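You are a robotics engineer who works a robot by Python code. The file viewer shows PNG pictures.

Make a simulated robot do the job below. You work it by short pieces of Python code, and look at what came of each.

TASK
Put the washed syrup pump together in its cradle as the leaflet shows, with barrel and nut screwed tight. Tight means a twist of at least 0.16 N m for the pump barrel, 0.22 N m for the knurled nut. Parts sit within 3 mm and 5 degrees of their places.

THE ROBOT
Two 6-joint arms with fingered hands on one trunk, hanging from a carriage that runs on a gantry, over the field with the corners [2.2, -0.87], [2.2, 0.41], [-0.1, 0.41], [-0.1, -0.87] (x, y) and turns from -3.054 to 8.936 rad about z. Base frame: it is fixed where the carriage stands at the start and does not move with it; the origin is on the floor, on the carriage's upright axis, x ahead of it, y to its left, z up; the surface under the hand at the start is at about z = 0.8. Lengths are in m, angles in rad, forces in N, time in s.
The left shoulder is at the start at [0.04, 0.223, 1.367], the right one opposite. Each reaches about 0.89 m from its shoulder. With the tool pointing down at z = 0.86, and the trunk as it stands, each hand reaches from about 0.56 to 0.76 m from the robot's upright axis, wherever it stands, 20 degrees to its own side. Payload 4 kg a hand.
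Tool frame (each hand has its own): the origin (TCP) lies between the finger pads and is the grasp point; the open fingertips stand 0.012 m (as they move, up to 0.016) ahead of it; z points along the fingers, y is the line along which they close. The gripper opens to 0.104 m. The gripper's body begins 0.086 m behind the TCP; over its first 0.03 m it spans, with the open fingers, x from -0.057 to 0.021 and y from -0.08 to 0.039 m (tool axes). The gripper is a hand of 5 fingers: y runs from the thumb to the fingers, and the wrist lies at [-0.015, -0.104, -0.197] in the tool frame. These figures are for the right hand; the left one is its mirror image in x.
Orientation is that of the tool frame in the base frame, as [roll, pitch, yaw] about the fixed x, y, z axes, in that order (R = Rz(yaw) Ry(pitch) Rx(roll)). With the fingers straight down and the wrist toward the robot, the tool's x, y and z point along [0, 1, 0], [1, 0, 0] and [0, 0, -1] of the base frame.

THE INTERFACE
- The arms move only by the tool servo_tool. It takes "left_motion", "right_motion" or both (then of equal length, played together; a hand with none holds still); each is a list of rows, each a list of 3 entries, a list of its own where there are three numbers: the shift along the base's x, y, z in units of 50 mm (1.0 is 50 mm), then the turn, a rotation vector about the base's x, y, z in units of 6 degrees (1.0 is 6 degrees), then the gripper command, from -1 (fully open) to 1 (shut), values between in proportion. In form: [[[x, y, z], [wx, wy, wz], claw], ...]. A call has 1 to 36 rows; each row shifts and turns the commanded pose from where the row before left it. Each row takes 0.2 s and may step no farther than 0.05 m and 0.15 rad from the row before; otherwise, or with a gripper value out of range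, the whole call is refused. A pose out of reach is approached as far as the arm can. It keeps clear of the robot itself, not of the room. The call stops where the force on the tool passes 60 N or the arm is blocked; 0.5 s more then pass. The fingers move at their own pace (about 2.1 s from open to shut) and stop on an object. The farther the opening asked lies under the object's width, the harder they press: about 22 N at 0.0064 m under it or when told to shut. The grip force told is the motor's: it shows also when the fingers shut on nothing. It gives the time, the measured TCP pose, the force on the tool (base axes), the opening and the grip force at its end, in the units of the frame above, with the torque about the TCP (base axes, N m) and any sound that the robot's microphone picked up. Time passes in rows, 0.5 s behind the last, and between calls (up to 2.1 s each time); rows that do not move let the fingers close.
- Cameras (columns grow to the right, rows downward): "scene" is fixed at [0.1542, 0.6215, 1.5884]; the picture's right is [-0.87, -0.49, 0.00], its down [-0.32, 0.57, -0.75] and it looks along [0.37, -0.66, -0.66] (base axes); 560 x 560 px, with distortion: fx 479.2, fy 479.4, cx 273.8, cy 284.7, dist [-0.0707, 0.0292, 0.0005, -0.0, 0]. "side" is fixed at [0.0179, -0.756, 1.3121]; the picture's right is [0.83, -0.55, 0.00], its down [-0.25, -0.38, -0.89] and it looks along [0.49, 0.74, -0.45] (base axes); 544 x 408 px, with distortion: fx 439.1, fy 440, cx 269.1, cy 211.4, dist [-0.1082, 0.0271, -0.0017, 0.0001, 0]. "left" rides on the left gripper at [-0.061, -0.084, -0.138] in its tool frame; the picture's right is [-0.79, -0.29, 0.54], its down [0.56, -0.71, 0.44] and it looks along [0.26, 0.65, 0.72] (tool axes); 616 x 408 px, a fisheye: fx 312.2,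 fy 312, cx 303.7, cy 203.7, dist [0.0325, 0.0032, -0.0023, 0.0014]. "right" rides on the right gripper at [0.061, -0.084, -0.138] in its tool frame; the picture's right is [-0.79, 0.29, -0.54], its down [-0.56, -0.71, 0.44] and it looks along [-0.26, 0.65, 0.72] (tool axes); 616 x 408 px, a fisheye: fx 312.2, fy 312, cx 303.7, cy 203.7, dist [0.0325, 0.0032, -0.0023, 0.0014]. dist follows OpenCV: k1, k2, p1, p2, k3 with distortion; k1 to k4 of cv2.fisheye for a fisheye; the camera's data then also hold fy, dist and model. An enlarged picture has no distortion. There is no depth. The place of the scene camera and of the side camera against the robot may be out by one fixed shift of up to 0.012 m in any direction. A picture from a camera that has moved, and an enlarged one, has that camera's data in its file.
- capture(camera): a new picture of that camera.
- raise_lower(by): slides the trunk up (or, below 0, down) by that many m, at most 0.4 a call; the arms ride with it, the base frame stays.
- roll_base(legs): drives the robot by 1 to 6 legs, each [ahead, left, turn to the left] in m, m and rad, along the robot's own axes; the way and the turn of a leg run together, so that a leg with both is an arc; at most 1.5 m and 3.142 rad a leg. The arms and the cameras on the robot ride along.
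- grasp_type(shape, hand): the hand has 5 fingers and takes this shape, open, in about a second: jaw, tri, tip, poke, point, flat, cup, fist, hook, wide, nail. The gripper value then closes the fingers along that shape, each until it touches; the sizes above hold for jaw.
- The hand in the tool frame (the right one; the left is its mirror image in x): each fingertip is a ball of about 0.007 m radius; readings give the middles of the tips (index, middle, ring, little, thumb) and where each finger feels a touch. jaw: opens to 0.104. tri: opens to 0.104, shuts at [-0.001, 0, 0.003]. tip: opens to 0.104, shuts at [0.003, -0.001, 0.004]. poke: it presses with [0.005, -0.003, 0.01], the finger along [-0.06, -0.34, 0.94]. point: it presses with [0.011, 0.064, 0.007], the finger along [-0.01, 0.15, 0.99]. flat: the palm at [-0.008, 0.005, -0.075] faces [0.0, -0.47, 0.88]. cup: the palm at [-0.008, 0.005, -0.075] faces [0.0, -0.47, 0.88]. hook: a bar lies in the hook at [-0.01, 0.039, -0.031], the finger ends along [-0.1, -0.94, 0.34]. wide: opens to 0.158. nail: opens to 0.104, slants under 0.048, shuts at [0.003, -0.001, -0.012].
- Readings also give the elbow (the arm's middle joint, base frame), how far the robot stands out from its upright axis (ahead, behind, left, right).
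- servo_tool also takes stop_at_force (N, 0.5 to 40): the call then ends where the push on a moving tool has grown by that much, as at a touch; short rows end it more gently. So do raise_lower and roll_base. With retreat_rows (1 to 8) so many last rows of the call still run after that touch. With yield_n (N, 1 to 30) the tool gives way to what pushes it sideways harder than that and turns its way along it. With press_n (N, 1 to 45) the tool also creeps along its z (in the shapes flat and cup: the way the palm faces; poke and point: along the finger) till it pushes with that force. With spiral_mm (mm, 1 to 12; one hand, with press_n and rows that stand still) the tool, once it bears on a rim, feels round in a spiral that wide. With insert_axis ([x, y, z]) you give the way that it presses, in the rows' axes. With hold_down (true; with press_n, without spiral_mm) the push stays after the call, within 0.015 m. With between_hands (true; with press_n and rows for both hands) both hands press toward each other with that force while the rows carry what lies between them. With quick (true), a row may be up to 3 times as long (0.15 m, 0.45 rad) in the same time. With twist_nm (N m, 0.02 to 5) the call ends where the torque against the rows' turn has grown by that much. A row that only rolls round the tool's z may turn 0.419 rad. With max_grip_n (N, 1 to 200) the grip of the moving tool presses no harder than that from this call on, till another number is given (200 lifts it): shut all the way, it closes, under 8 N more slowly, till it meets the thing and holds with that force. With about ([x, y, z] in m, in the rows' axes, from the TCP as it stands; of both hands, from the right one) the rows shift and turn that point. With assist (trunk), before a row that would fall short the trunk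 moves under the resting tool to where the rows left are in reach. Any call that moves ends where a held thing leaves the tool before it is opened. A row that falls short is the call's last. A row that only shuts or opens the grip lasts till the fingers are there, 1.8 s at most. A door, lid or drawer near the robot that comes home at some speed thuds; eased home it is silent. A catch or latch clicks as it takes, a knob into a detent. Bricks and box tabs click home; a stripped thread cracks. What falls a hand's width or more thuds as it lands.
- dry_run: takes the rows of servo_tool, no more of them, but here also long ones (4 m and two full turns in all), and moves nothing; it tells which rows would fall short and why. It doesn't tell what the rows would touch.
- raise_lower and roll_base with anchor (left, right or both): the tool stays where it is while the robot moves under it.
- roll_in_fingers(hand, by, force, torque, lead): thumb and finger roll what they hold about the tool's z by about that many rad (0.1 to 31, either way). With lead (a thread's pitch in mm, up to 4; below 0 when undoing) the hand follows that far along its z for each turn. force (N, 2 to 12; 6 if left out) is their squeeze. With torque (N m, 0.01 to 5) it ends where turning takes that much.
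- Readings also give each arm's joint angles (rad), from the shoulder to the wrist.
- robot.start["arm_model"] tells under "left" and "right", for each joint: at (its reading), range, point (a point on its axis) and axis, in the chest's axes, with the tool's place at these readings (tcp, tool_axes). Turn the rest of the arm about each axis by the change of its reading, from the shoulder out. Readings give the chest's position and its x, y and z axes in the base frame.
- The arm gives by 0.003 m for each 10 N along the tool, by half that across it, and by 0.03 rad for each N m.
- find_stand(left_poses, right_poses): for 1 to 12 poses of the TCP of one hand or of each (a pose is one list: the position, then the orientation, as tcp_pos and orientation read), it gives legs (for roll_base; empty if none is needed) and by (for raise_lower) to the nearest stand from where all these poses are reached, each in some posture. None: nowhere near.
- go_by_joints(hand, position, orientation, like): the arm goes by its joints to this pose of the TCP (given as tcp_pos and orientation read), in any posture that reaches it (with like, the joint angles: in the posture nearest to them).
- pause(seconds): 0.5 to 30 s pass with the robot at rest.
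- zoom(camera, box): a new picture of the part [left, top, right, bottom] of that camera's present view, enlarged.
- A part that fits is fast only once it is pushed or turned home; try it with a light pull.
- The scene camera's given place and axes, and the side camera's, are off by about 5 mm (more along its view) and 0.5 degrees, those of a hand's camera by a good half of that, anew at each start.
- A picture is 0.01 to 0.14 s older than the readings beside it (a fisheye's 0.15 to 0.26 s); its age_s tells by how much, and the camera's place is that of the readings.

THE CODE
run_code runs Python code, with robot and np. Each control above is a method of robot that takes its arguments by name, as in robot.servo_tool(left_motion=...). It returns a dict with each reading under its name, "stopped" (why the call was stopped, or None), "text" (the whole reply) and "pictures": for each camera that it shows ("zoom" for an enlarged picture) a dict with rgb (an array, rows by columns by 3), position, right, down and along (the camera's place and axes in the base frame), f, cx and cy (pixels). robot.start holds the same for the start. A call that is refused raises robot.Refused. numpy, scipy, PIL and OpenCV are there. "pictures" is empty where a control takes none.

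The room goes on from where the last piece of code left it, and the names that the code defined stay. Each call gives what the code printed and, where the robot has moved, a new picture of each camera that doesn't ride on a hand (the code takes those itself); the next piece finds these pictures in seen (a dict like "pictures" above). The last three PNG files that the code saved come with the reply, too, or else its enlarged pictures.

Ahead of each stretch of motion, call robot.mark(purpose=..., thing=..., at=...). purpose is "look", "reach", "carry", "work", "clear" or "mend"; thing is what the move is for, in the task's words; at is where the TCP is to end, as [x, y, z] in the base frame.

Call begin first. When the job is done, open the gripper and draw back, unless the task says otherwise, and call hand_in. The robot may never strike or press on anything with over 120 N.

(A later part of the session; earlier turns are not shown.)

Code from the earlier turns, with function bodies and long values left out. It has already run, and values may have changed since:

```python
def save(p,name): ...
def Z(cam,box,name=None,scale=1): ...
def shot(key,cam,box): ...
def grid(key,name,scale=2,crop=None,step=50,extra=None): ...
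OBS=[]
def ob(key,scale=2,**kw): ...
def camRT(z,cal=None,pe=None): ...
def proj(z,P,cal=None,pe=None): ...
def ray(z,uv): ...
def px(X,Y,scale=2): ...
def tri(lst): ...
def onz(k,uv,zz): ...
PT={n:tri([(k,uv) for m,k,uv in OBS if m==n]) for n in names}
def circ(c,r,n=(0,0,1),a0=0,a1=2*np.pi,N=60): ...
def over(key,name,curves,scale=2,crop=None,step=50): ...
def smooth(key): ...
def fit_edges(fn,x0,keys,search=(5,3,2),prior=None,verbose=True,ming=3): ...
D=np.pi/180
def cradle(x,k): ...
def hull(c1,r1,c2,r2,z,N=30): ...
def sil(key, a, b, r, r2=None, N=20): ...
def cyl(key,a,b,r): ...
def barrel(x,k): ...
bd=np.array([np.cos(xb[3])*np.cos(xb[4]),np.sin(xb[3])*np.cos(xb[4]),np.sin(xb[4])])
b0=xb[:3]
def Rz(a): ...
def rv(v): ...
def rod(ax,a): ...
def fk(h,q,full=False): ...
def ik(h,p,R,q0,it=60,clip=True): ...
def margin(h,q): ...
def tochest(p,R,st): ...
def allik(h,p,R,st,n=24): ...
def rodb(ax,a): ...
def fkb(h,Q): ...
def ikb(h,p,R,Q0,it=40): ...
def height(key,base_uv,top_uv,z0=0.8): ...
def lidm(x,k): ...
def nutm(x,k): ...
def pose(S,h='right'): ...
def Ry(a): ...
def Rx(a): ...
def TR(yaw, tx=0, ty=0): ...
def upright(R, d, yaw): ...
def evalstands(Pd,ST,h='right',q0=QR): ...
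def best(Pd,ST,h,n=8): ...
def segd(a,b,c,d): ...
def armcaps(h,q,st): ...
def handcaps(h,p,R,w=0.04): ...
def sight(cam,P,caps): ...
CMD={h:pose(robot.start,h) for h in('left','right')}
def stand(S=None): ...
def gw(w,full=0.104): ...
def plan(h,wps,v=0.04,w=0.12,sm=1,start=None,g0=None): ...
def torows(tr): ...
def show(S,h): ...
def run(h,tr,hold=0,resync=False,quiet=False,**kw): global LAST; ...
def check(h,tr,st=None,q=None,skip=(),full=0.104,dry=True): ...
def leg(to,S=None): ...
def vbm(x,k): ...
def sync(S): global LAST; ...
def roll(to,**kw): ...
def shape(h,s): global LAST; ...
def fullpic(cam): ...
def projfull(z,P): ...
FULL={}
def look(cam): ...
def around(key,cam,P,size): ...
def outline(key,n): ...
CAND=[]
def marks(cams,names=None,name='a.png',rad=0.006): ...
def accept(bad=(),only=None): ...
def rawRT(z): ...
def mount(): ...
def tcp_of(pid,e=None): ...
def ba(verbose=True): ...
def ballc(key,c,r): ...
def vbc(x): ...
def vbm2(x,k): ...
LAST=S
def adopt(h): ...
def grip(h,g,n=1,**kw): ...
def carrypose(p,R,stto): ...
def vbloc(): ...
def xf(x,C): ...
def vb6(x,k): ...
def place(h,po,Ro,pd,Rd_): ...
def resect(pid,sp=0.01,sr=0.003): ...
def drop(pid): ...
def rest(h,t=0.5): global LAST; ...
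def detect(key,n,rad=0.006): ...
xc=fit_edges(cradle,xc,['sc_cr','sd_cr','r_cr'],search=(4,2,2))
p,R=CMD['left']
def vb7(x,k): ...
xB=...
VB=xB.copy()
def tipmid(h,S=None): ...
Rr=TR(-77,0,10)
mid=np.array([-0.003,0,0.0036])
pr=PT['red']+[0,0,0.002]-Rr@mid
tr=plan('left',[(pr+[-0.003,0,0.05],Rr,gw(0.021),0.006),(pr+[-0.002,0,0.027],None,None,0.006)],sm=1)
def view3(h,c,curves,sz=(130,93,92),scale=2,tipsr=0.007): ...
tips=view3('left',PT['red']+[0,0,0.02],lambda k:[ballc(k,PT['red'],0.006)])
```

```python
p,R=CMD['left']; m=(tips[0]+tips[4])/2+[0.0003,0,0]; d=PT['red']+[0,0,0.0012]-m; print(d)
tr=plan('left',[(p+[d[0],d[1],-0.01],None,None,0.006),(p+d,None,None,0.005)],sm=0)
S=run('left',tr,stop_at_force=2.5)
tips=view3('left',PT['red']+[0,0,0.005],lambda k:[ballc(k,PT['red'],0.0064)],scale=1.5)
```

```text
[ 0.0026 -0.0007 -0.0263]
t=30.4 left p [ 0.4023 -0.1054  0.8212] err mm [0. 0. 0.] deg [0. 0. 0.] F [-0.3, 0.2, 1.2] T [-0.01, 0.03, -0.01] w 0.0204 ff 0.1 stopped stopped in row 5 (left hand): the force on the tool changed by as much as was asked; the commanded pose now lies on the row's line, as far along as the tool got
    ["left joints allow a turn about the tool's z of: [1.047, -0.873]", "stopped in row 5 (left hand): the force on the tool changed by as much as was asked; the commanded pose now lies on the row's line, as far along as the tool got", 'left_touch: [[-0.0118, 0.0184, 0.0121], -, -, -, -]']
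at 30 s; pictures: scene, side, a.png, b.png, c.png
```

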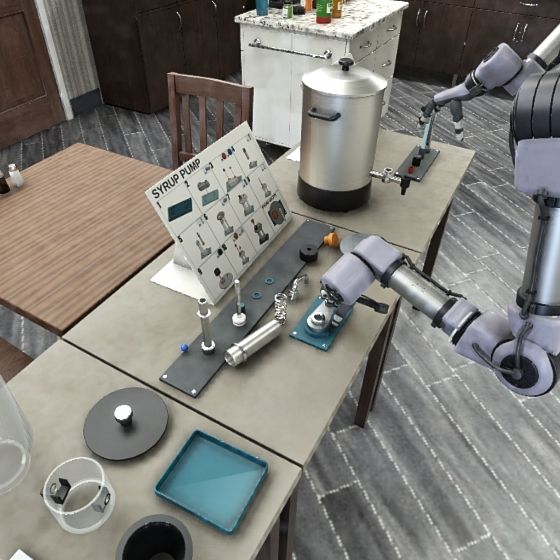

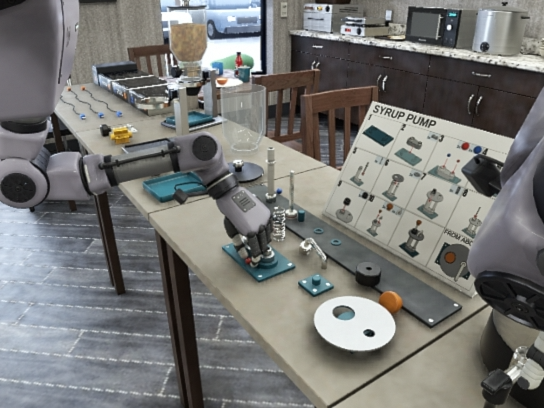

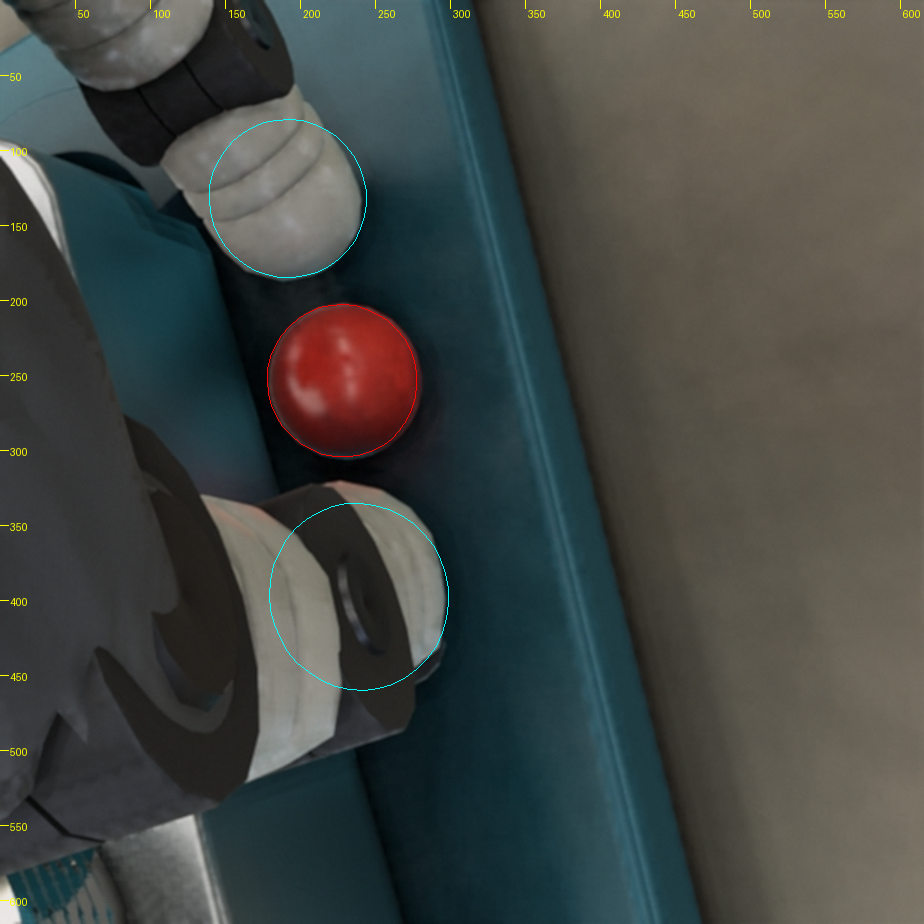

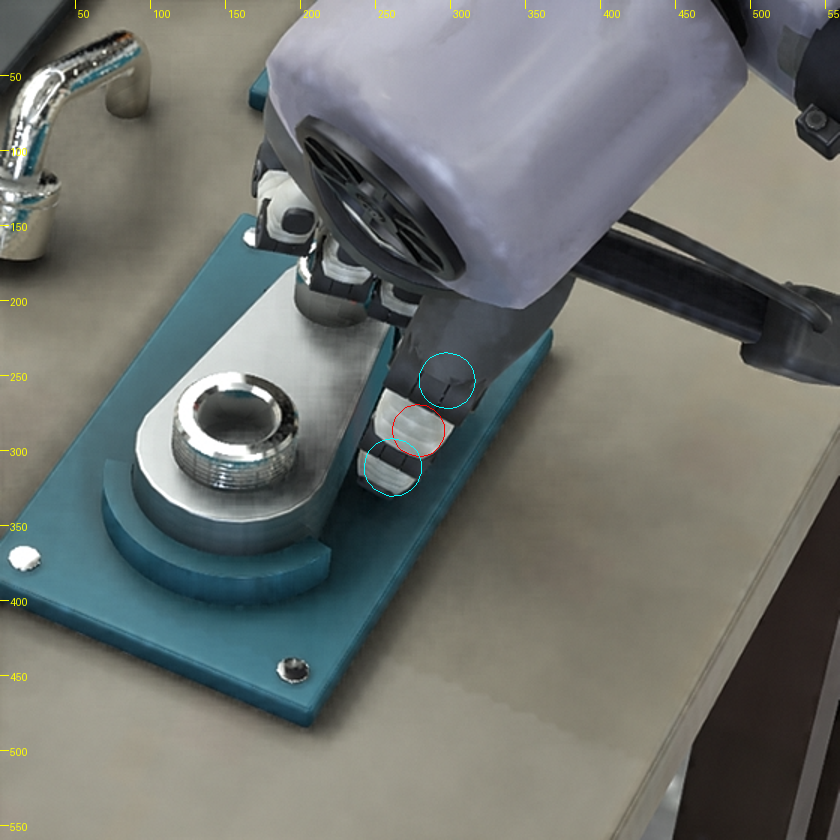

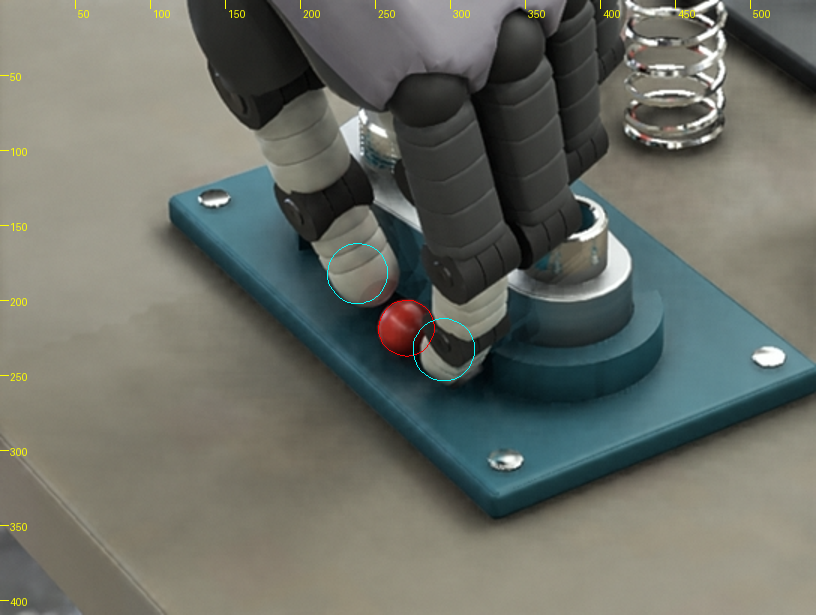

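```python
S=grip('left',1.0,max_grip_n=5); print(S['left_fingertips'])
look('left'); tips=view3('left',PT['red']+[0,0,0.005],lambda k:[ballc(k,PT['red'],0.0064)],scale=1.5)
```

```text
t=31.5 left p [ 0.4024 -0.1054  0.8213] err mm [0.1 0.  0.1] deg [ 0.14 -0.09  0.02] F [-0.1, -0.9, 1.0] T [-0.03, 0.01, 0.02] w 0.0063 ff 4.8 stopped None
    ["left joints allow a turn about the tool's z of: [1.047, -0.873]", 'left_mean force: [0.18, -0.22, 0.57]', 'left_touch: [[-0.0056, 0.0027, 0.0055], -, -, -, [-0.0017, -0.0077, 0.0051]]']
[[-0.0062, 0.0081, 0.004], [0.01, -0.0037, -0.0502], [0.0255, -0.0066, -0.0579], [0.0414, -0.01, -0.0635], [0.0009, -0.0133, 0.0032]]
at 32 s; pictures: scene, side, a.png, b.png, c.png
```

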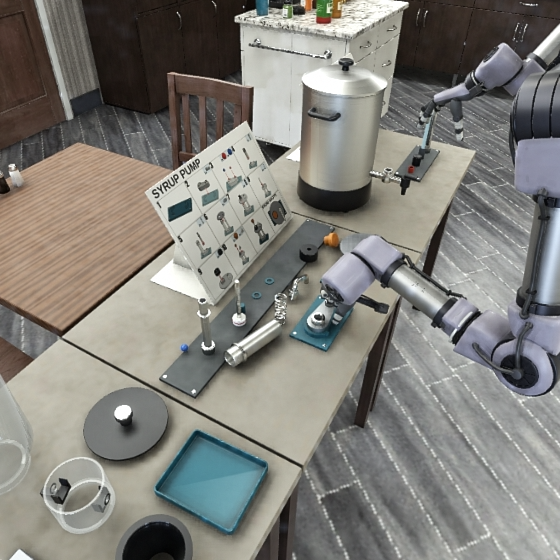

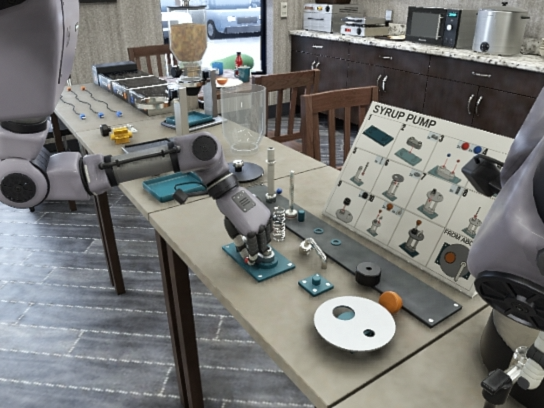

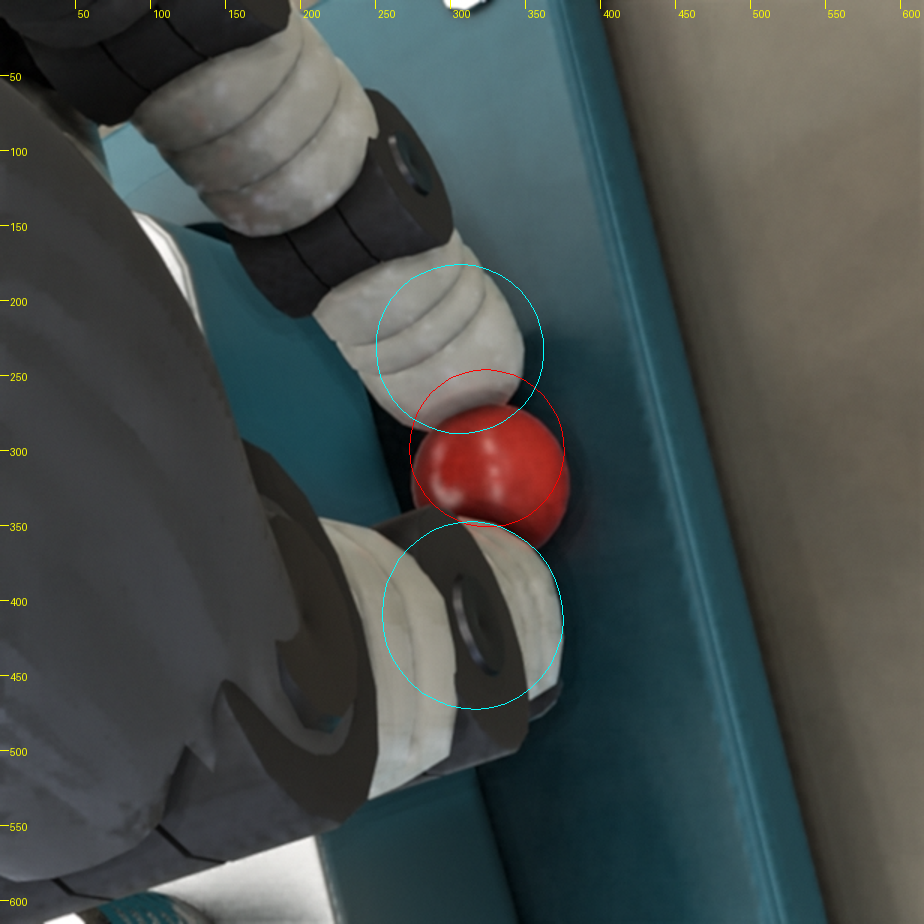

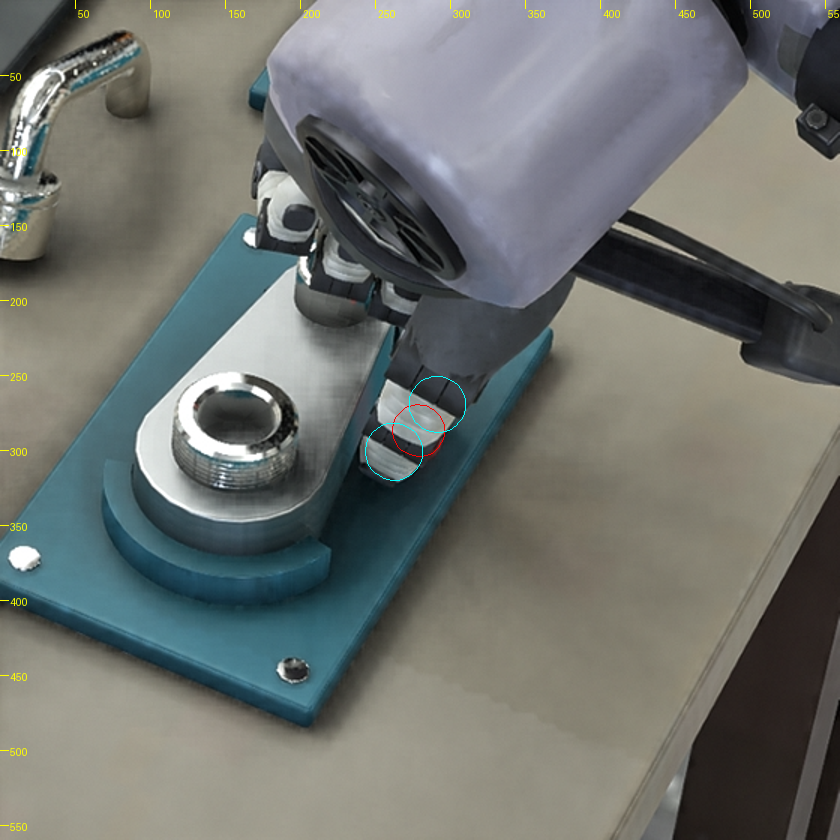

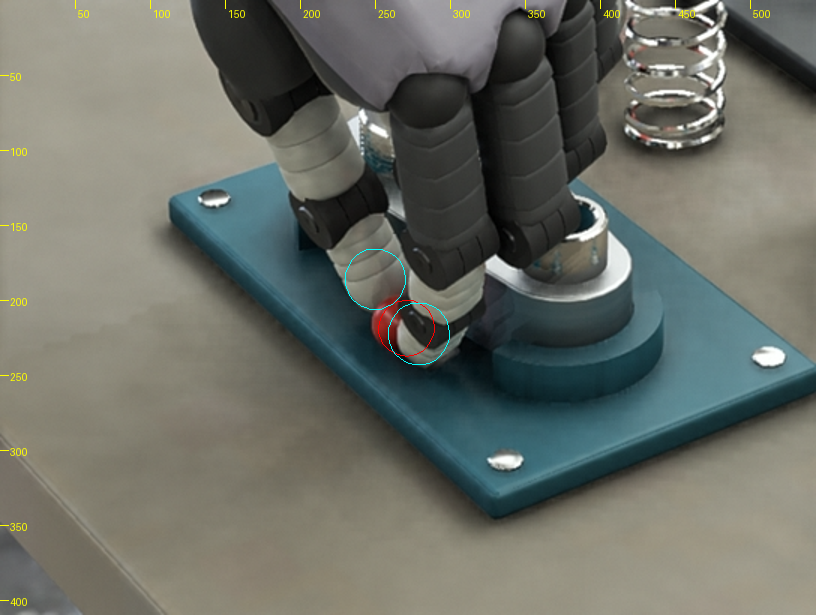

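```python
robot.mark(purpose='carry',thing='red ball',at=[0.434,-0.124,0.854])
p,R=CMD['left']
tr=plan('left',[(p+[0,0,0.008],None,None,0.004),(p+[0,0,0.036],None,None,0.008)],sm=1)
S=run('left',tr); rest('left'); print(LAST['left_fingertips'])
marks(['left'],names=['c_mm','p_mm','w1','c_mp'],name='c.png'); print([(c[0]) for c in CAND])
p,R=pose(LAST,'left'); cb=p+R@[-0.0045,-0.0025,0.0075]
tips=view3('left',cb,lambda k:[ballc(k,cb,0.0064)],scale=1.5)
```

```text
t=33.4 left p [ 0.4019 -0.1071  0.8581] err mm [-0.4 -1.7  0.9] deg [0.11 0.02 0.02] F [1.0, 0.1, 0.5] T [0.01, 0.0, -0.01] w 0.0064 ff 5.3 stopped None
    ["left joints allow a turn about the tool's z of: [0.873, -0.698]", 'left_touch: [[-0.0057, 0.003, 0.0054], -, -, -, [-0.0018, -0.0076, 0.005]]']
t=33.9 left p [ 0.402  -0.107   0.8582] err mm [-0.3 -1.6  1. ] deg [ 0.14 -0.09  0.02] F [0.1, -1.5, 0.1] T [0.0, 0.05, -0.02] w 0.0064 ff 5.1 stopped None
    ['left_mean force: [-0.04, 0.03, -0.37]', 'left_touch: [[-0.0058, 0.0033, 0.005], -, -, -, [-0.0014, -0.0086, 0.0044]]']
[[-0.0062, 0.0081, 0.004], [0.0102, -0.003, -0.0574], [0.0273, -0.0056, -0.0642], [0.0435, -0.0077, -0.0692], [0.002, -0.012, 0.0031]]
['c_mm', 'p_mm', 'w1', 'c_mp']
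at 34 s; pictures: scene, side, a.png, b.png, c.png
```

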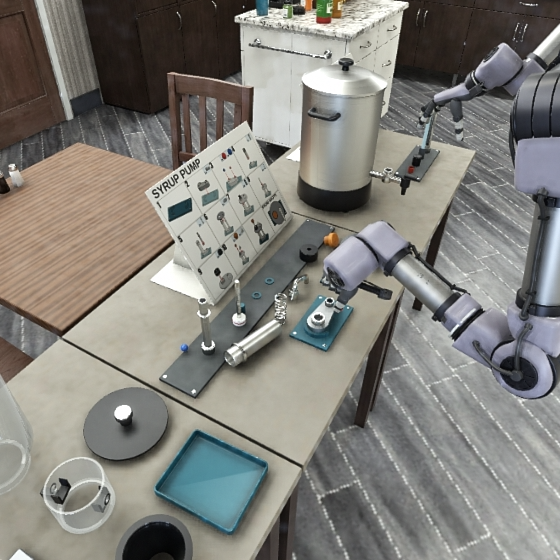

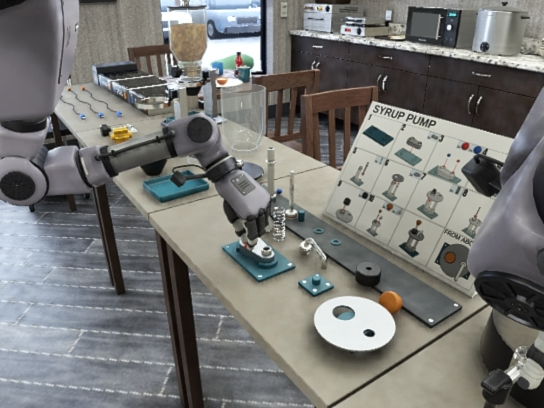

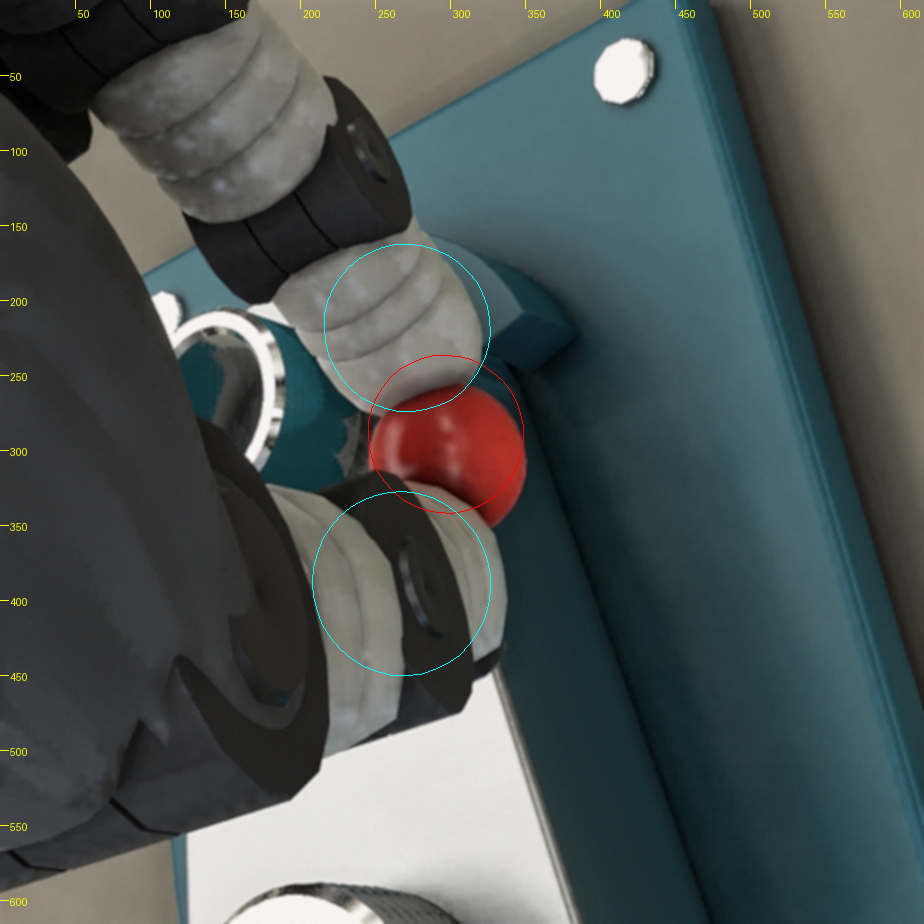

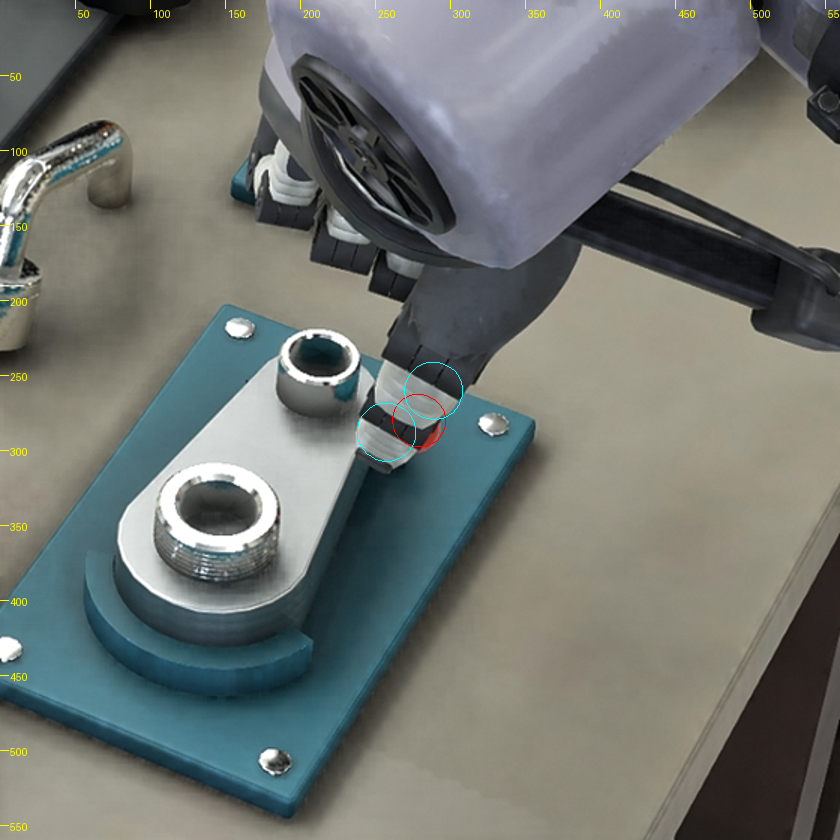

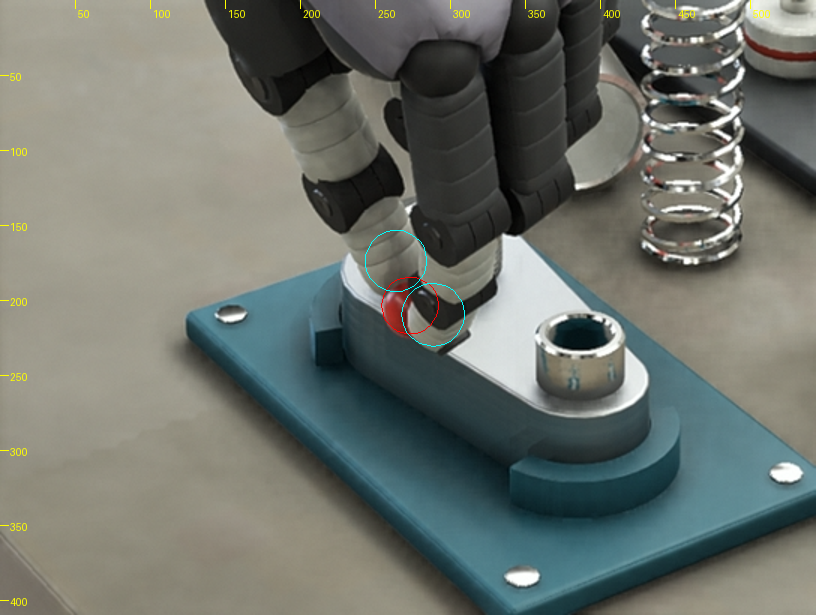

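```python
cb=tri([('h',px(447,451,1.5)),('sd',px(409,308,1.5))]); 
def bosses(x,k): 
    T,Bo,cb_,cs=xf(x,vbloc()); return [T[2:90],cs,cb_] if k=='sd' else [T[2:44],T[88:],cb_,cs]
VB=fit_edges(bosses,VB+[0,0,0.0008,0,0,0],['sc','sd'],search=(4,3,2),prior=[.01,.01,.01,.003,.003,.03])
def bossB(): return VB[:3]+[0,0,0.012]
def bossS(): return VB[:3]+Rz(VB[5])@[0,-0.06,0.012]
print(cb,bossB(),bossS())
p,R=CMD['left']; 
# hand-picture pose is the reading, so work with differences
d=bossS()+[0,0,0.004]-cb; print(d)
tr=plan('left',[(p+[d[0],d[1],0],None,None,0.01)],sm=1); S=run('left',tr)
tr=plan('left',[(p+d,None,None,0.003)],sm=0); S=run('left',tr,stop_at_force=2.5)
look('left'); tips=view3('left',bossS(),lambda k:[circ(bossS(),0.01)],scale=1.5)
```

```text
fit [ 0.4317 -0.0637  0.8277 -0.0024 -0.0071  0.0122] med res 0.25 348
[ 0.399  -0.1042  0.8487] [ 0.4317 -0.0637  0.8397] [ 0.4324 -0.1237  0.8397]
[ 0.0334 -0.0195 -0.005 ]
t=35.3 left p [ 0.4361 -0.1257  0.8569] err mm [ 0.4 -0.8 -0.3] deg [0.11 0.02 0.02] F [0.0, -0.1, -0.1] T [0.0, -0.05, 0.01] w 0.0059 ff 4.4 stopped None
    ["left joints allow a turn about the tool's z of: [0.873, -0.698]", 'left_touch: [[-0.0058, 0.0045, 0.005], -, -, -, [-0.0025, -0.0066, 0.0055]]']
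t=36.1 left p [ 0.4366 -0.1261  0.8535] err mm [ 0.9 -1.2  1.3] deg [0.11 0.02 0.02] F [-0.8, -0.3, 0.0] T [0.01, 0.03, 0.0] w 0.0059 ff 5.0 stopped None
    ["left joints allow a turn about the tool's z of: [0.873, -0.698]", 'left_touch: [[-0.0057, 0.0044, 0.0047], -, -, -, [-0.0031, -0.0075, 0.0052]]']
at 36 s; pictures: scene, side, a.png, b.png, c.png
```

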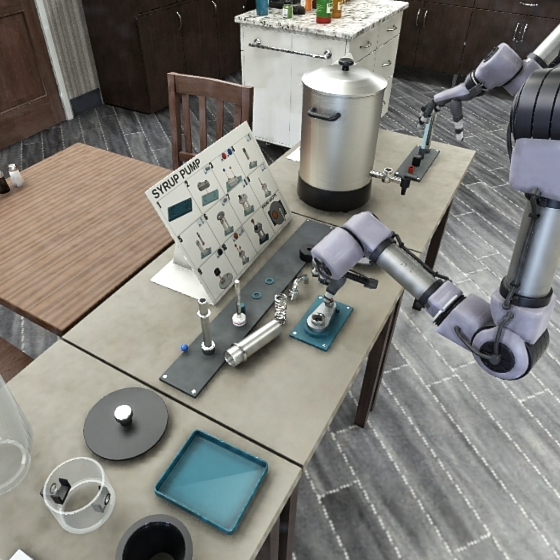

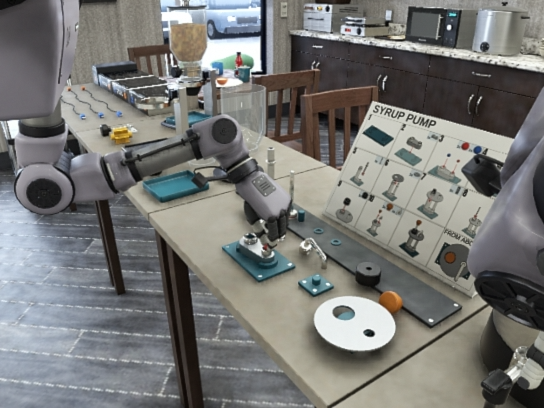

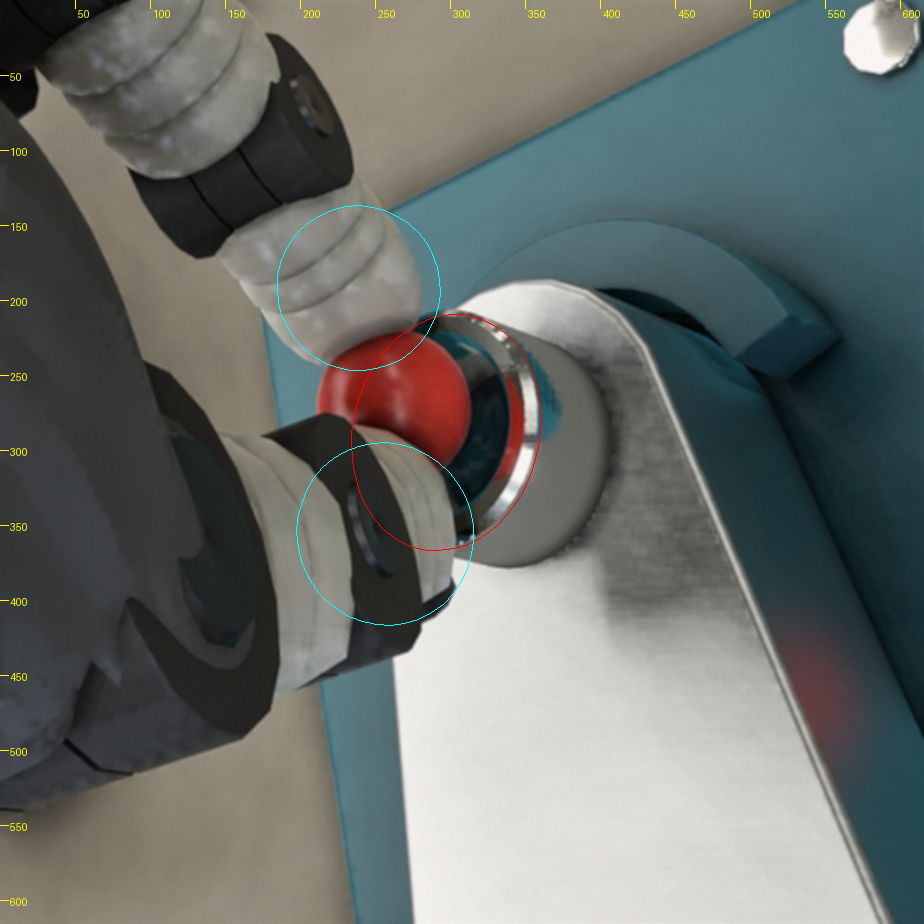

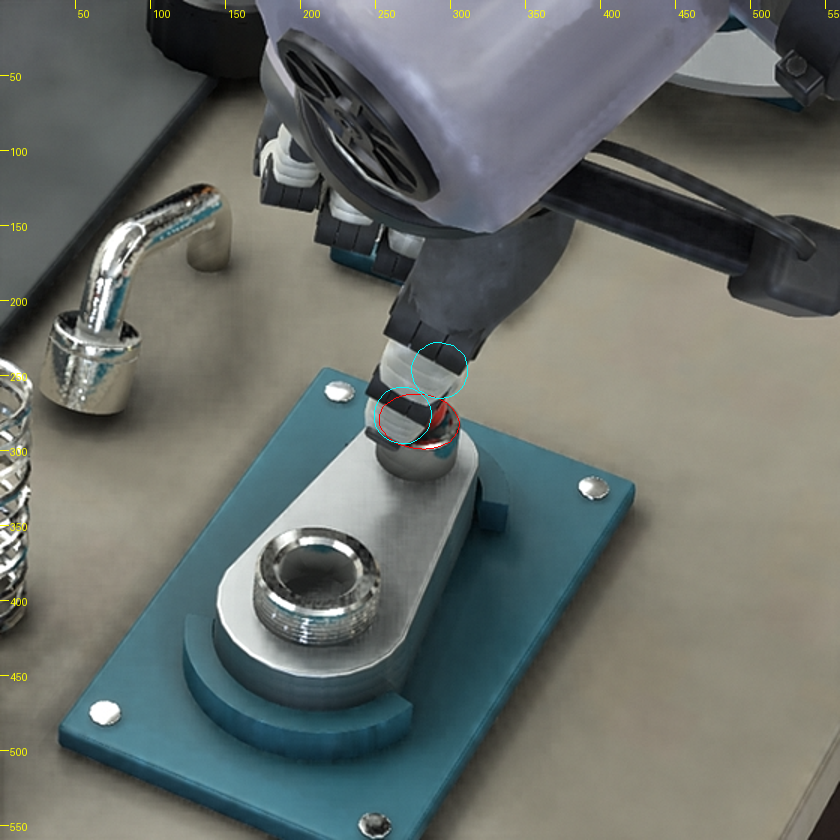

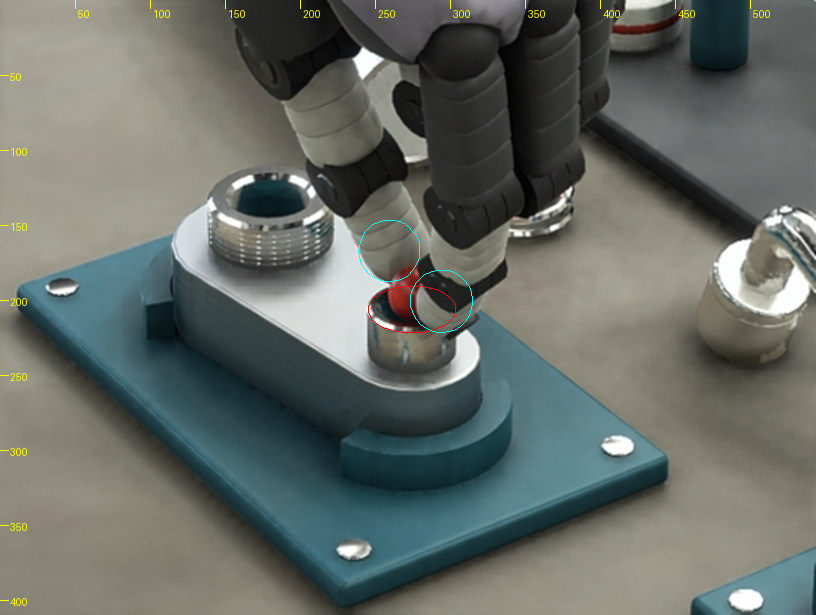

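```python
S=grip('left',gw(0.024))
OBS[:]=OBS
print(PT['blue'],PT['riser'])
for yaw in(-45,-60,-75):
  for ty in (0,-8,-15):
    Rb_=TR(yaw,0,ty); pb=PT['blue']+[0,0,0.0]-Rb_@np.array([-0.0035,-0.001,0.006])
    tr=plan('left',[(CMD['left'][0]+[0,0,0.04],None,None),([0.50,-0.02,0.99],None,None),(pb+[0.0,0.0,0.17],Rb_,None),(pb,None,None)],sm=2); print(yaw,ty,end=' '); check('left',tr,dry=False)
```

```text
t=37.7 left p [ 0.4367 -0.1261  0.8537] err mm [ 1.  -1.2  1.5] deg [0.11 0.02 0.02] F [0.1, 0.1, -0.1] T [0.02, -0.02, -0.04] w 0.0219 ff 0.0 stopped None
    ["left joints allow a turn about the tool's z of: [0.873, -0.698]", 'left_mean force: [0.23, 0.11, -0.01]']
[0.6455 0.1356 0.8146] [0.6013 0.1102 0.952 ]
-45 0 rows 17 margin 0.25 sv 0.049 ikerr 0.0000 dq 0.22 q [ 0.32  0.64  0.    1.02  1.15 -1.05 -1.03] {'riser': (0.017, 'palm1', 16), 'piston': (0.057, 'md1', 8), 'spout': (0.058, 'lit', 0), 'table': (0.04, 'lit', 17)}
-45 -8 rows 17 margin 0.25 sv 0.034 ikerr 0.0000 dq 0.22 q [ 0.51  0.63  0.    0.72  1.21 -1.17 -1.15] {'riser': (0.021, 'th1', 10), 'piston': (0.057, 'md1', 8), 'spout': (0.058, 'lit', 0), 'table': (0.032, 'lit', 17)}
-45 -15 rows 18 margin 0.04 sv 0.007 ikerr 0.0203 dq 0.43 q [ 0.91  0.6   0.    0.07  1.15 -1.21 -1.45] {'riser': (0.021, 'th1', 11), 'piston': (0.058, 'md1', 9), 'spout': (0.058, 'lit', 0), 'table': (0.026, 'lit', 18)}
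-60 0 rows 17 margin 0.25 sv 0.038 ikerr 0.0000 dq 0.22 q [ 0.51  0.62  0.    0.75  1.19 -1.22 -1.41] {'riser': (0.018, 'palm1', 15), 'piston': (0.057, 'md1', 8), 'spout': (0.058, 'lit', 0), 'table': (0.04, 'lit', 17)}
-60 -8 rows 17 margin 0.16 sv 0.012 ikerr 0.0244 dq 0.43 q [ 0.63  0.6   0.    0.59  1.17 -1.35 -1.42] {'riser': (0.021, 'th1', 10), 'piston': (0.057, 'md1', 8), 'spout': (0.058, 'lit', 0), 'table': (0.032, 'lit', 17)}
-60 -15 rows 17 margin 0.00 sv 0.000 ikerr 0.0510 dq 0.41 q [ 0.96  0.57  0.    0.03  1.03 -1.36 -1.64] {'riser': (0.021, 'th1', 10), 'piston': (0.056, 'md1', 8), 'spout': (0.058, 'lit', 0), 'table': (0.026, 'lit', 17)}
-75 0 rows 17 margin 0.10 sv 0.008 ikerr 0.0155 dq 0.32 q [ 0.9   0.57  0.    0.13  1.04 -1.3  -1.92] {'riser': (0.016, 'palm1', 15), 'piston': (0.057, 'md1', 8), 'spout': (0.058, 'lit', 0), 'table': (0.04, 'lit', 17)}
-75 -8 rows 17 margin 0.02 sv 0.000 ikerr 0.0498 dq 0.42 q [ 0.97  0.55  0.    0.06  0.96 -1.41 -1.88] {'riser': (0.021, 'th1', 10), 'piston': (0.057, 'md1', 8), 'spout': (0.058, 'lit', 0), 'table': (0.032, 'lit', 17)}
-75 -15 rows 17 margin 0.11 sv 0.013 ikerr 0.0872 dq 0.40 q [ 0.71  0.55  0.    0.54  1.05 -1.67 -1.6 ] {'riser': (0.021, 'th1', 10), 'piston': (0.056, 'md1', 8), 'spout': (0.058, 'lit', 0), 'table': (0.026, 'lit', 17)}
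at 38 s; pictures: scene, side
```

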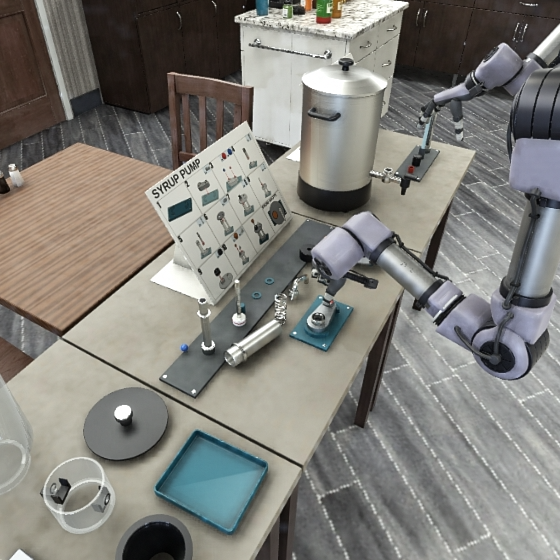

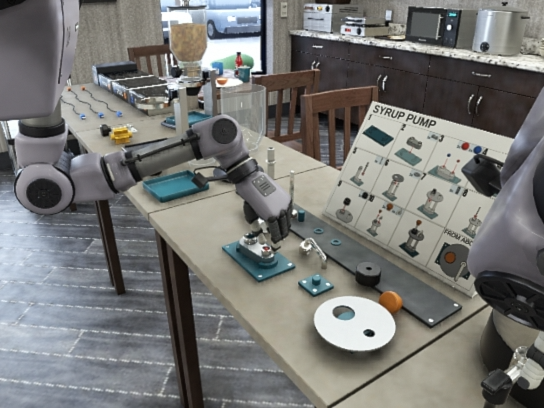

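```python
Rb_=TR(-49,0,-3); pb=PT['blue']-Rb_@np.array([-0.0035,-0.001,0.0065])
robot.mark(purpose='reach',thing='blue ball',at=pb.tolist())
tr=plan('left',[(CMD['left'][0]+[0.003,0.005,0.04],None,None,0.02),([0.51,-0.01,0.99],None,None),(pb+[0.0,0.012,0.18],Rb_,gw(0.026)),(pb+[0.006,0.006,0.12],None,None,0.03),(pb+[0,0,0.028],None,None,0.02)],sm=2); q=check('left',tr)
S=run('left',tr); rest('left'); print(LAST['left_fingertips'])
marks(['left'],names=['k_pp','k_mp','blue','w1','w2','c_pp','c_mp','c_mm','c_pm','p_pp','p_mm'],name='c.png'); save(FULL['left'],'b.png')
look('scene'); around('sc','scene',bossS(),93); grid('sc','a.png',1.5)
```

```text
rows 21 margin 0.28 sv 0.050 ikerr 0.0000 dq 0.20 q [ 0.37  0.67  0.    1.02  1.2  -1.18 -1.05] {'riser': (0.023, 'palm1', 21), 'spout': (0.058, 'lit', 0)}
  dry: every row is in reach
left fingertips at the last pose, as now bent (base frame): [[0.657, 0.117, 0.845], [0.656, 0.148, 0.897], [0.667, 0.161, 0.904], [0.677, 0.174, 0.909], [0.636, 0.151, 0.847]]
t=42.3 left p [0.6485 0.1374 0.8499] err mm [-0.6  0.   1. ] deg [0.13 0.08 0.19] F [-0.1, -0.9, 0.0] T [0.0, 0.0, 0.01] w 0.0229 ff 0.1 stopped None
    ["left joints allow a turn about the tool's z of: [0.349, -2.793]"]
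t=42.8 left p [0.6483 0.1376 0.8499] err mm [-0.8  0.2  1. ] deg [0.21 0.16 0.3 ] F [-0.5, 0.0, 0.1] T [0.01, 0.0, 0.0] w 0.0229 ff 0.1 stopped None
    ['left_mean force: [-0.12, -0.46, -0.35]']
[[-0.0071, 0.0187, 0.005], [0.0095, -0.0048, -0.0471], [0.026, -0.0071, -0.0566], [0.0418, -0.0098, -0.062], [-0.0004, -0.02, 0.0033]]
at 43 s; pictures: scene, side, c.png, b.png, a.png
```

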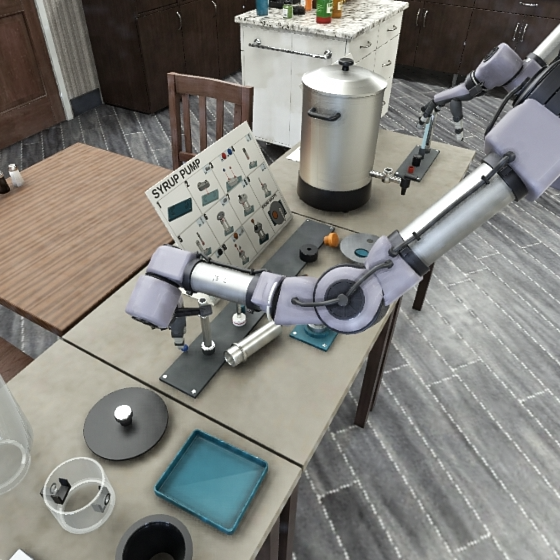

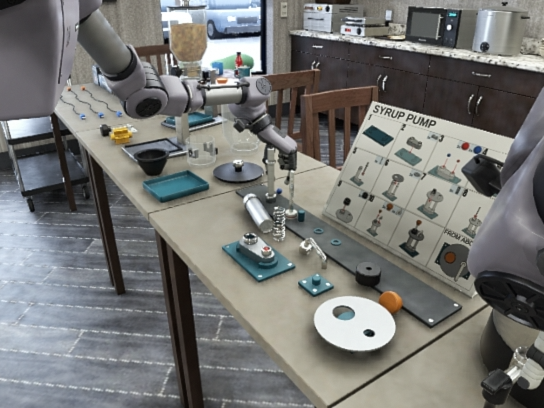

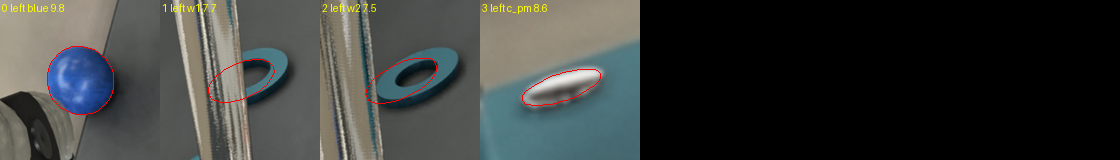

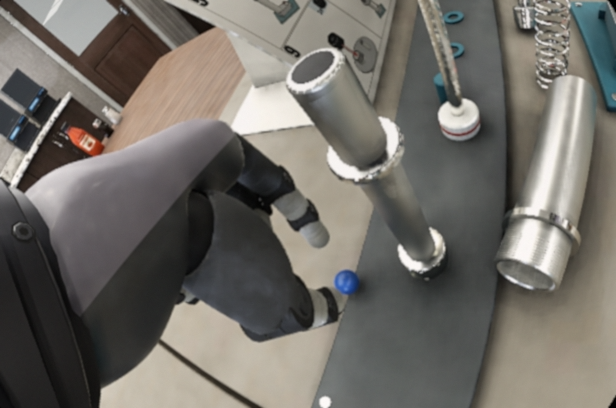

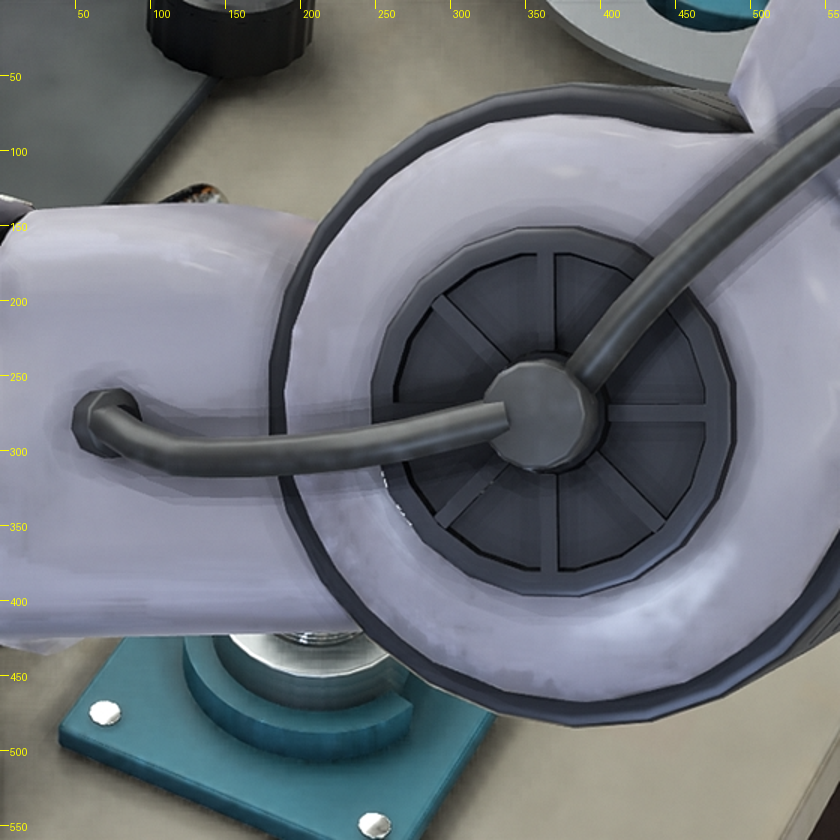

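```python
accept(only=(0,))
for n in ('k_pp',):
    k='left_x_'+n
    if around(k,'left',PT[n],90) is not None: print(n,proj(k,PT[n]))
ba(); adopt('left')
around('lb_bar','left',b0+bd*0.07,215); around('lb_ris','left',[0.6013,0.110,0.90],250)
tips=view3('left',PT['blue']+[0,0,0.015],lambda k:[ballc(k,PT['blue'],0.0072)],scale=1.5); print(tips,PT['blue'])
```

```text
k_pp [[301.3759 564.74  ]]
rms 0.59 shift c_pp mm [-0.11  0.15  0.31] cradle [ 0.4313 -0.0899  0.808 ]
  scene [-0.0016  0.0063  0.0067 -0.0073  0.0002 -0.0079]
  side [-0.0024 -0.0012  0.0056 -0.005   0.0044  0.0022]
  right [ 0.0027  0.0005 -0.0025  0.0039 -0.0056  0.0014]
  left [-0.0036  0.0015  0.0015  0.0019  0.0012  0.0002]
  left8 tcp [ 0.4008 -0.1055  0.8844] -read [0.1 0.2 0. ] -cmd [ 0.8 -0.5 -0.6] [-0.09 -0.03  0.21]
  left9 tcp [ 0.4    -0.1061  0.8446] -read [-0.3 -0.5 -0.9] -cmd [-0.1  0.1 -0.4] [ 0.19  0.09 -0.13]
  left13 tcp [0.6495 0.1366 0.8503] -read [ 1.2 -1.   0.4] -cmd [ 0.4 -0.8  1.4] [0.26 0.12 0.23]
[[0.6563 0.1177 0.8455]
 [0.6554 0.1479 0.8968]
 [0.6667 0.1608 0.9055]
 [0.677  0.1733 0.9101]
 [0.6359 0.1513 0.8471]] [0.6453 0.1357 0.8149]
at 43 s; pictures: a.png, b.png, c.png
```

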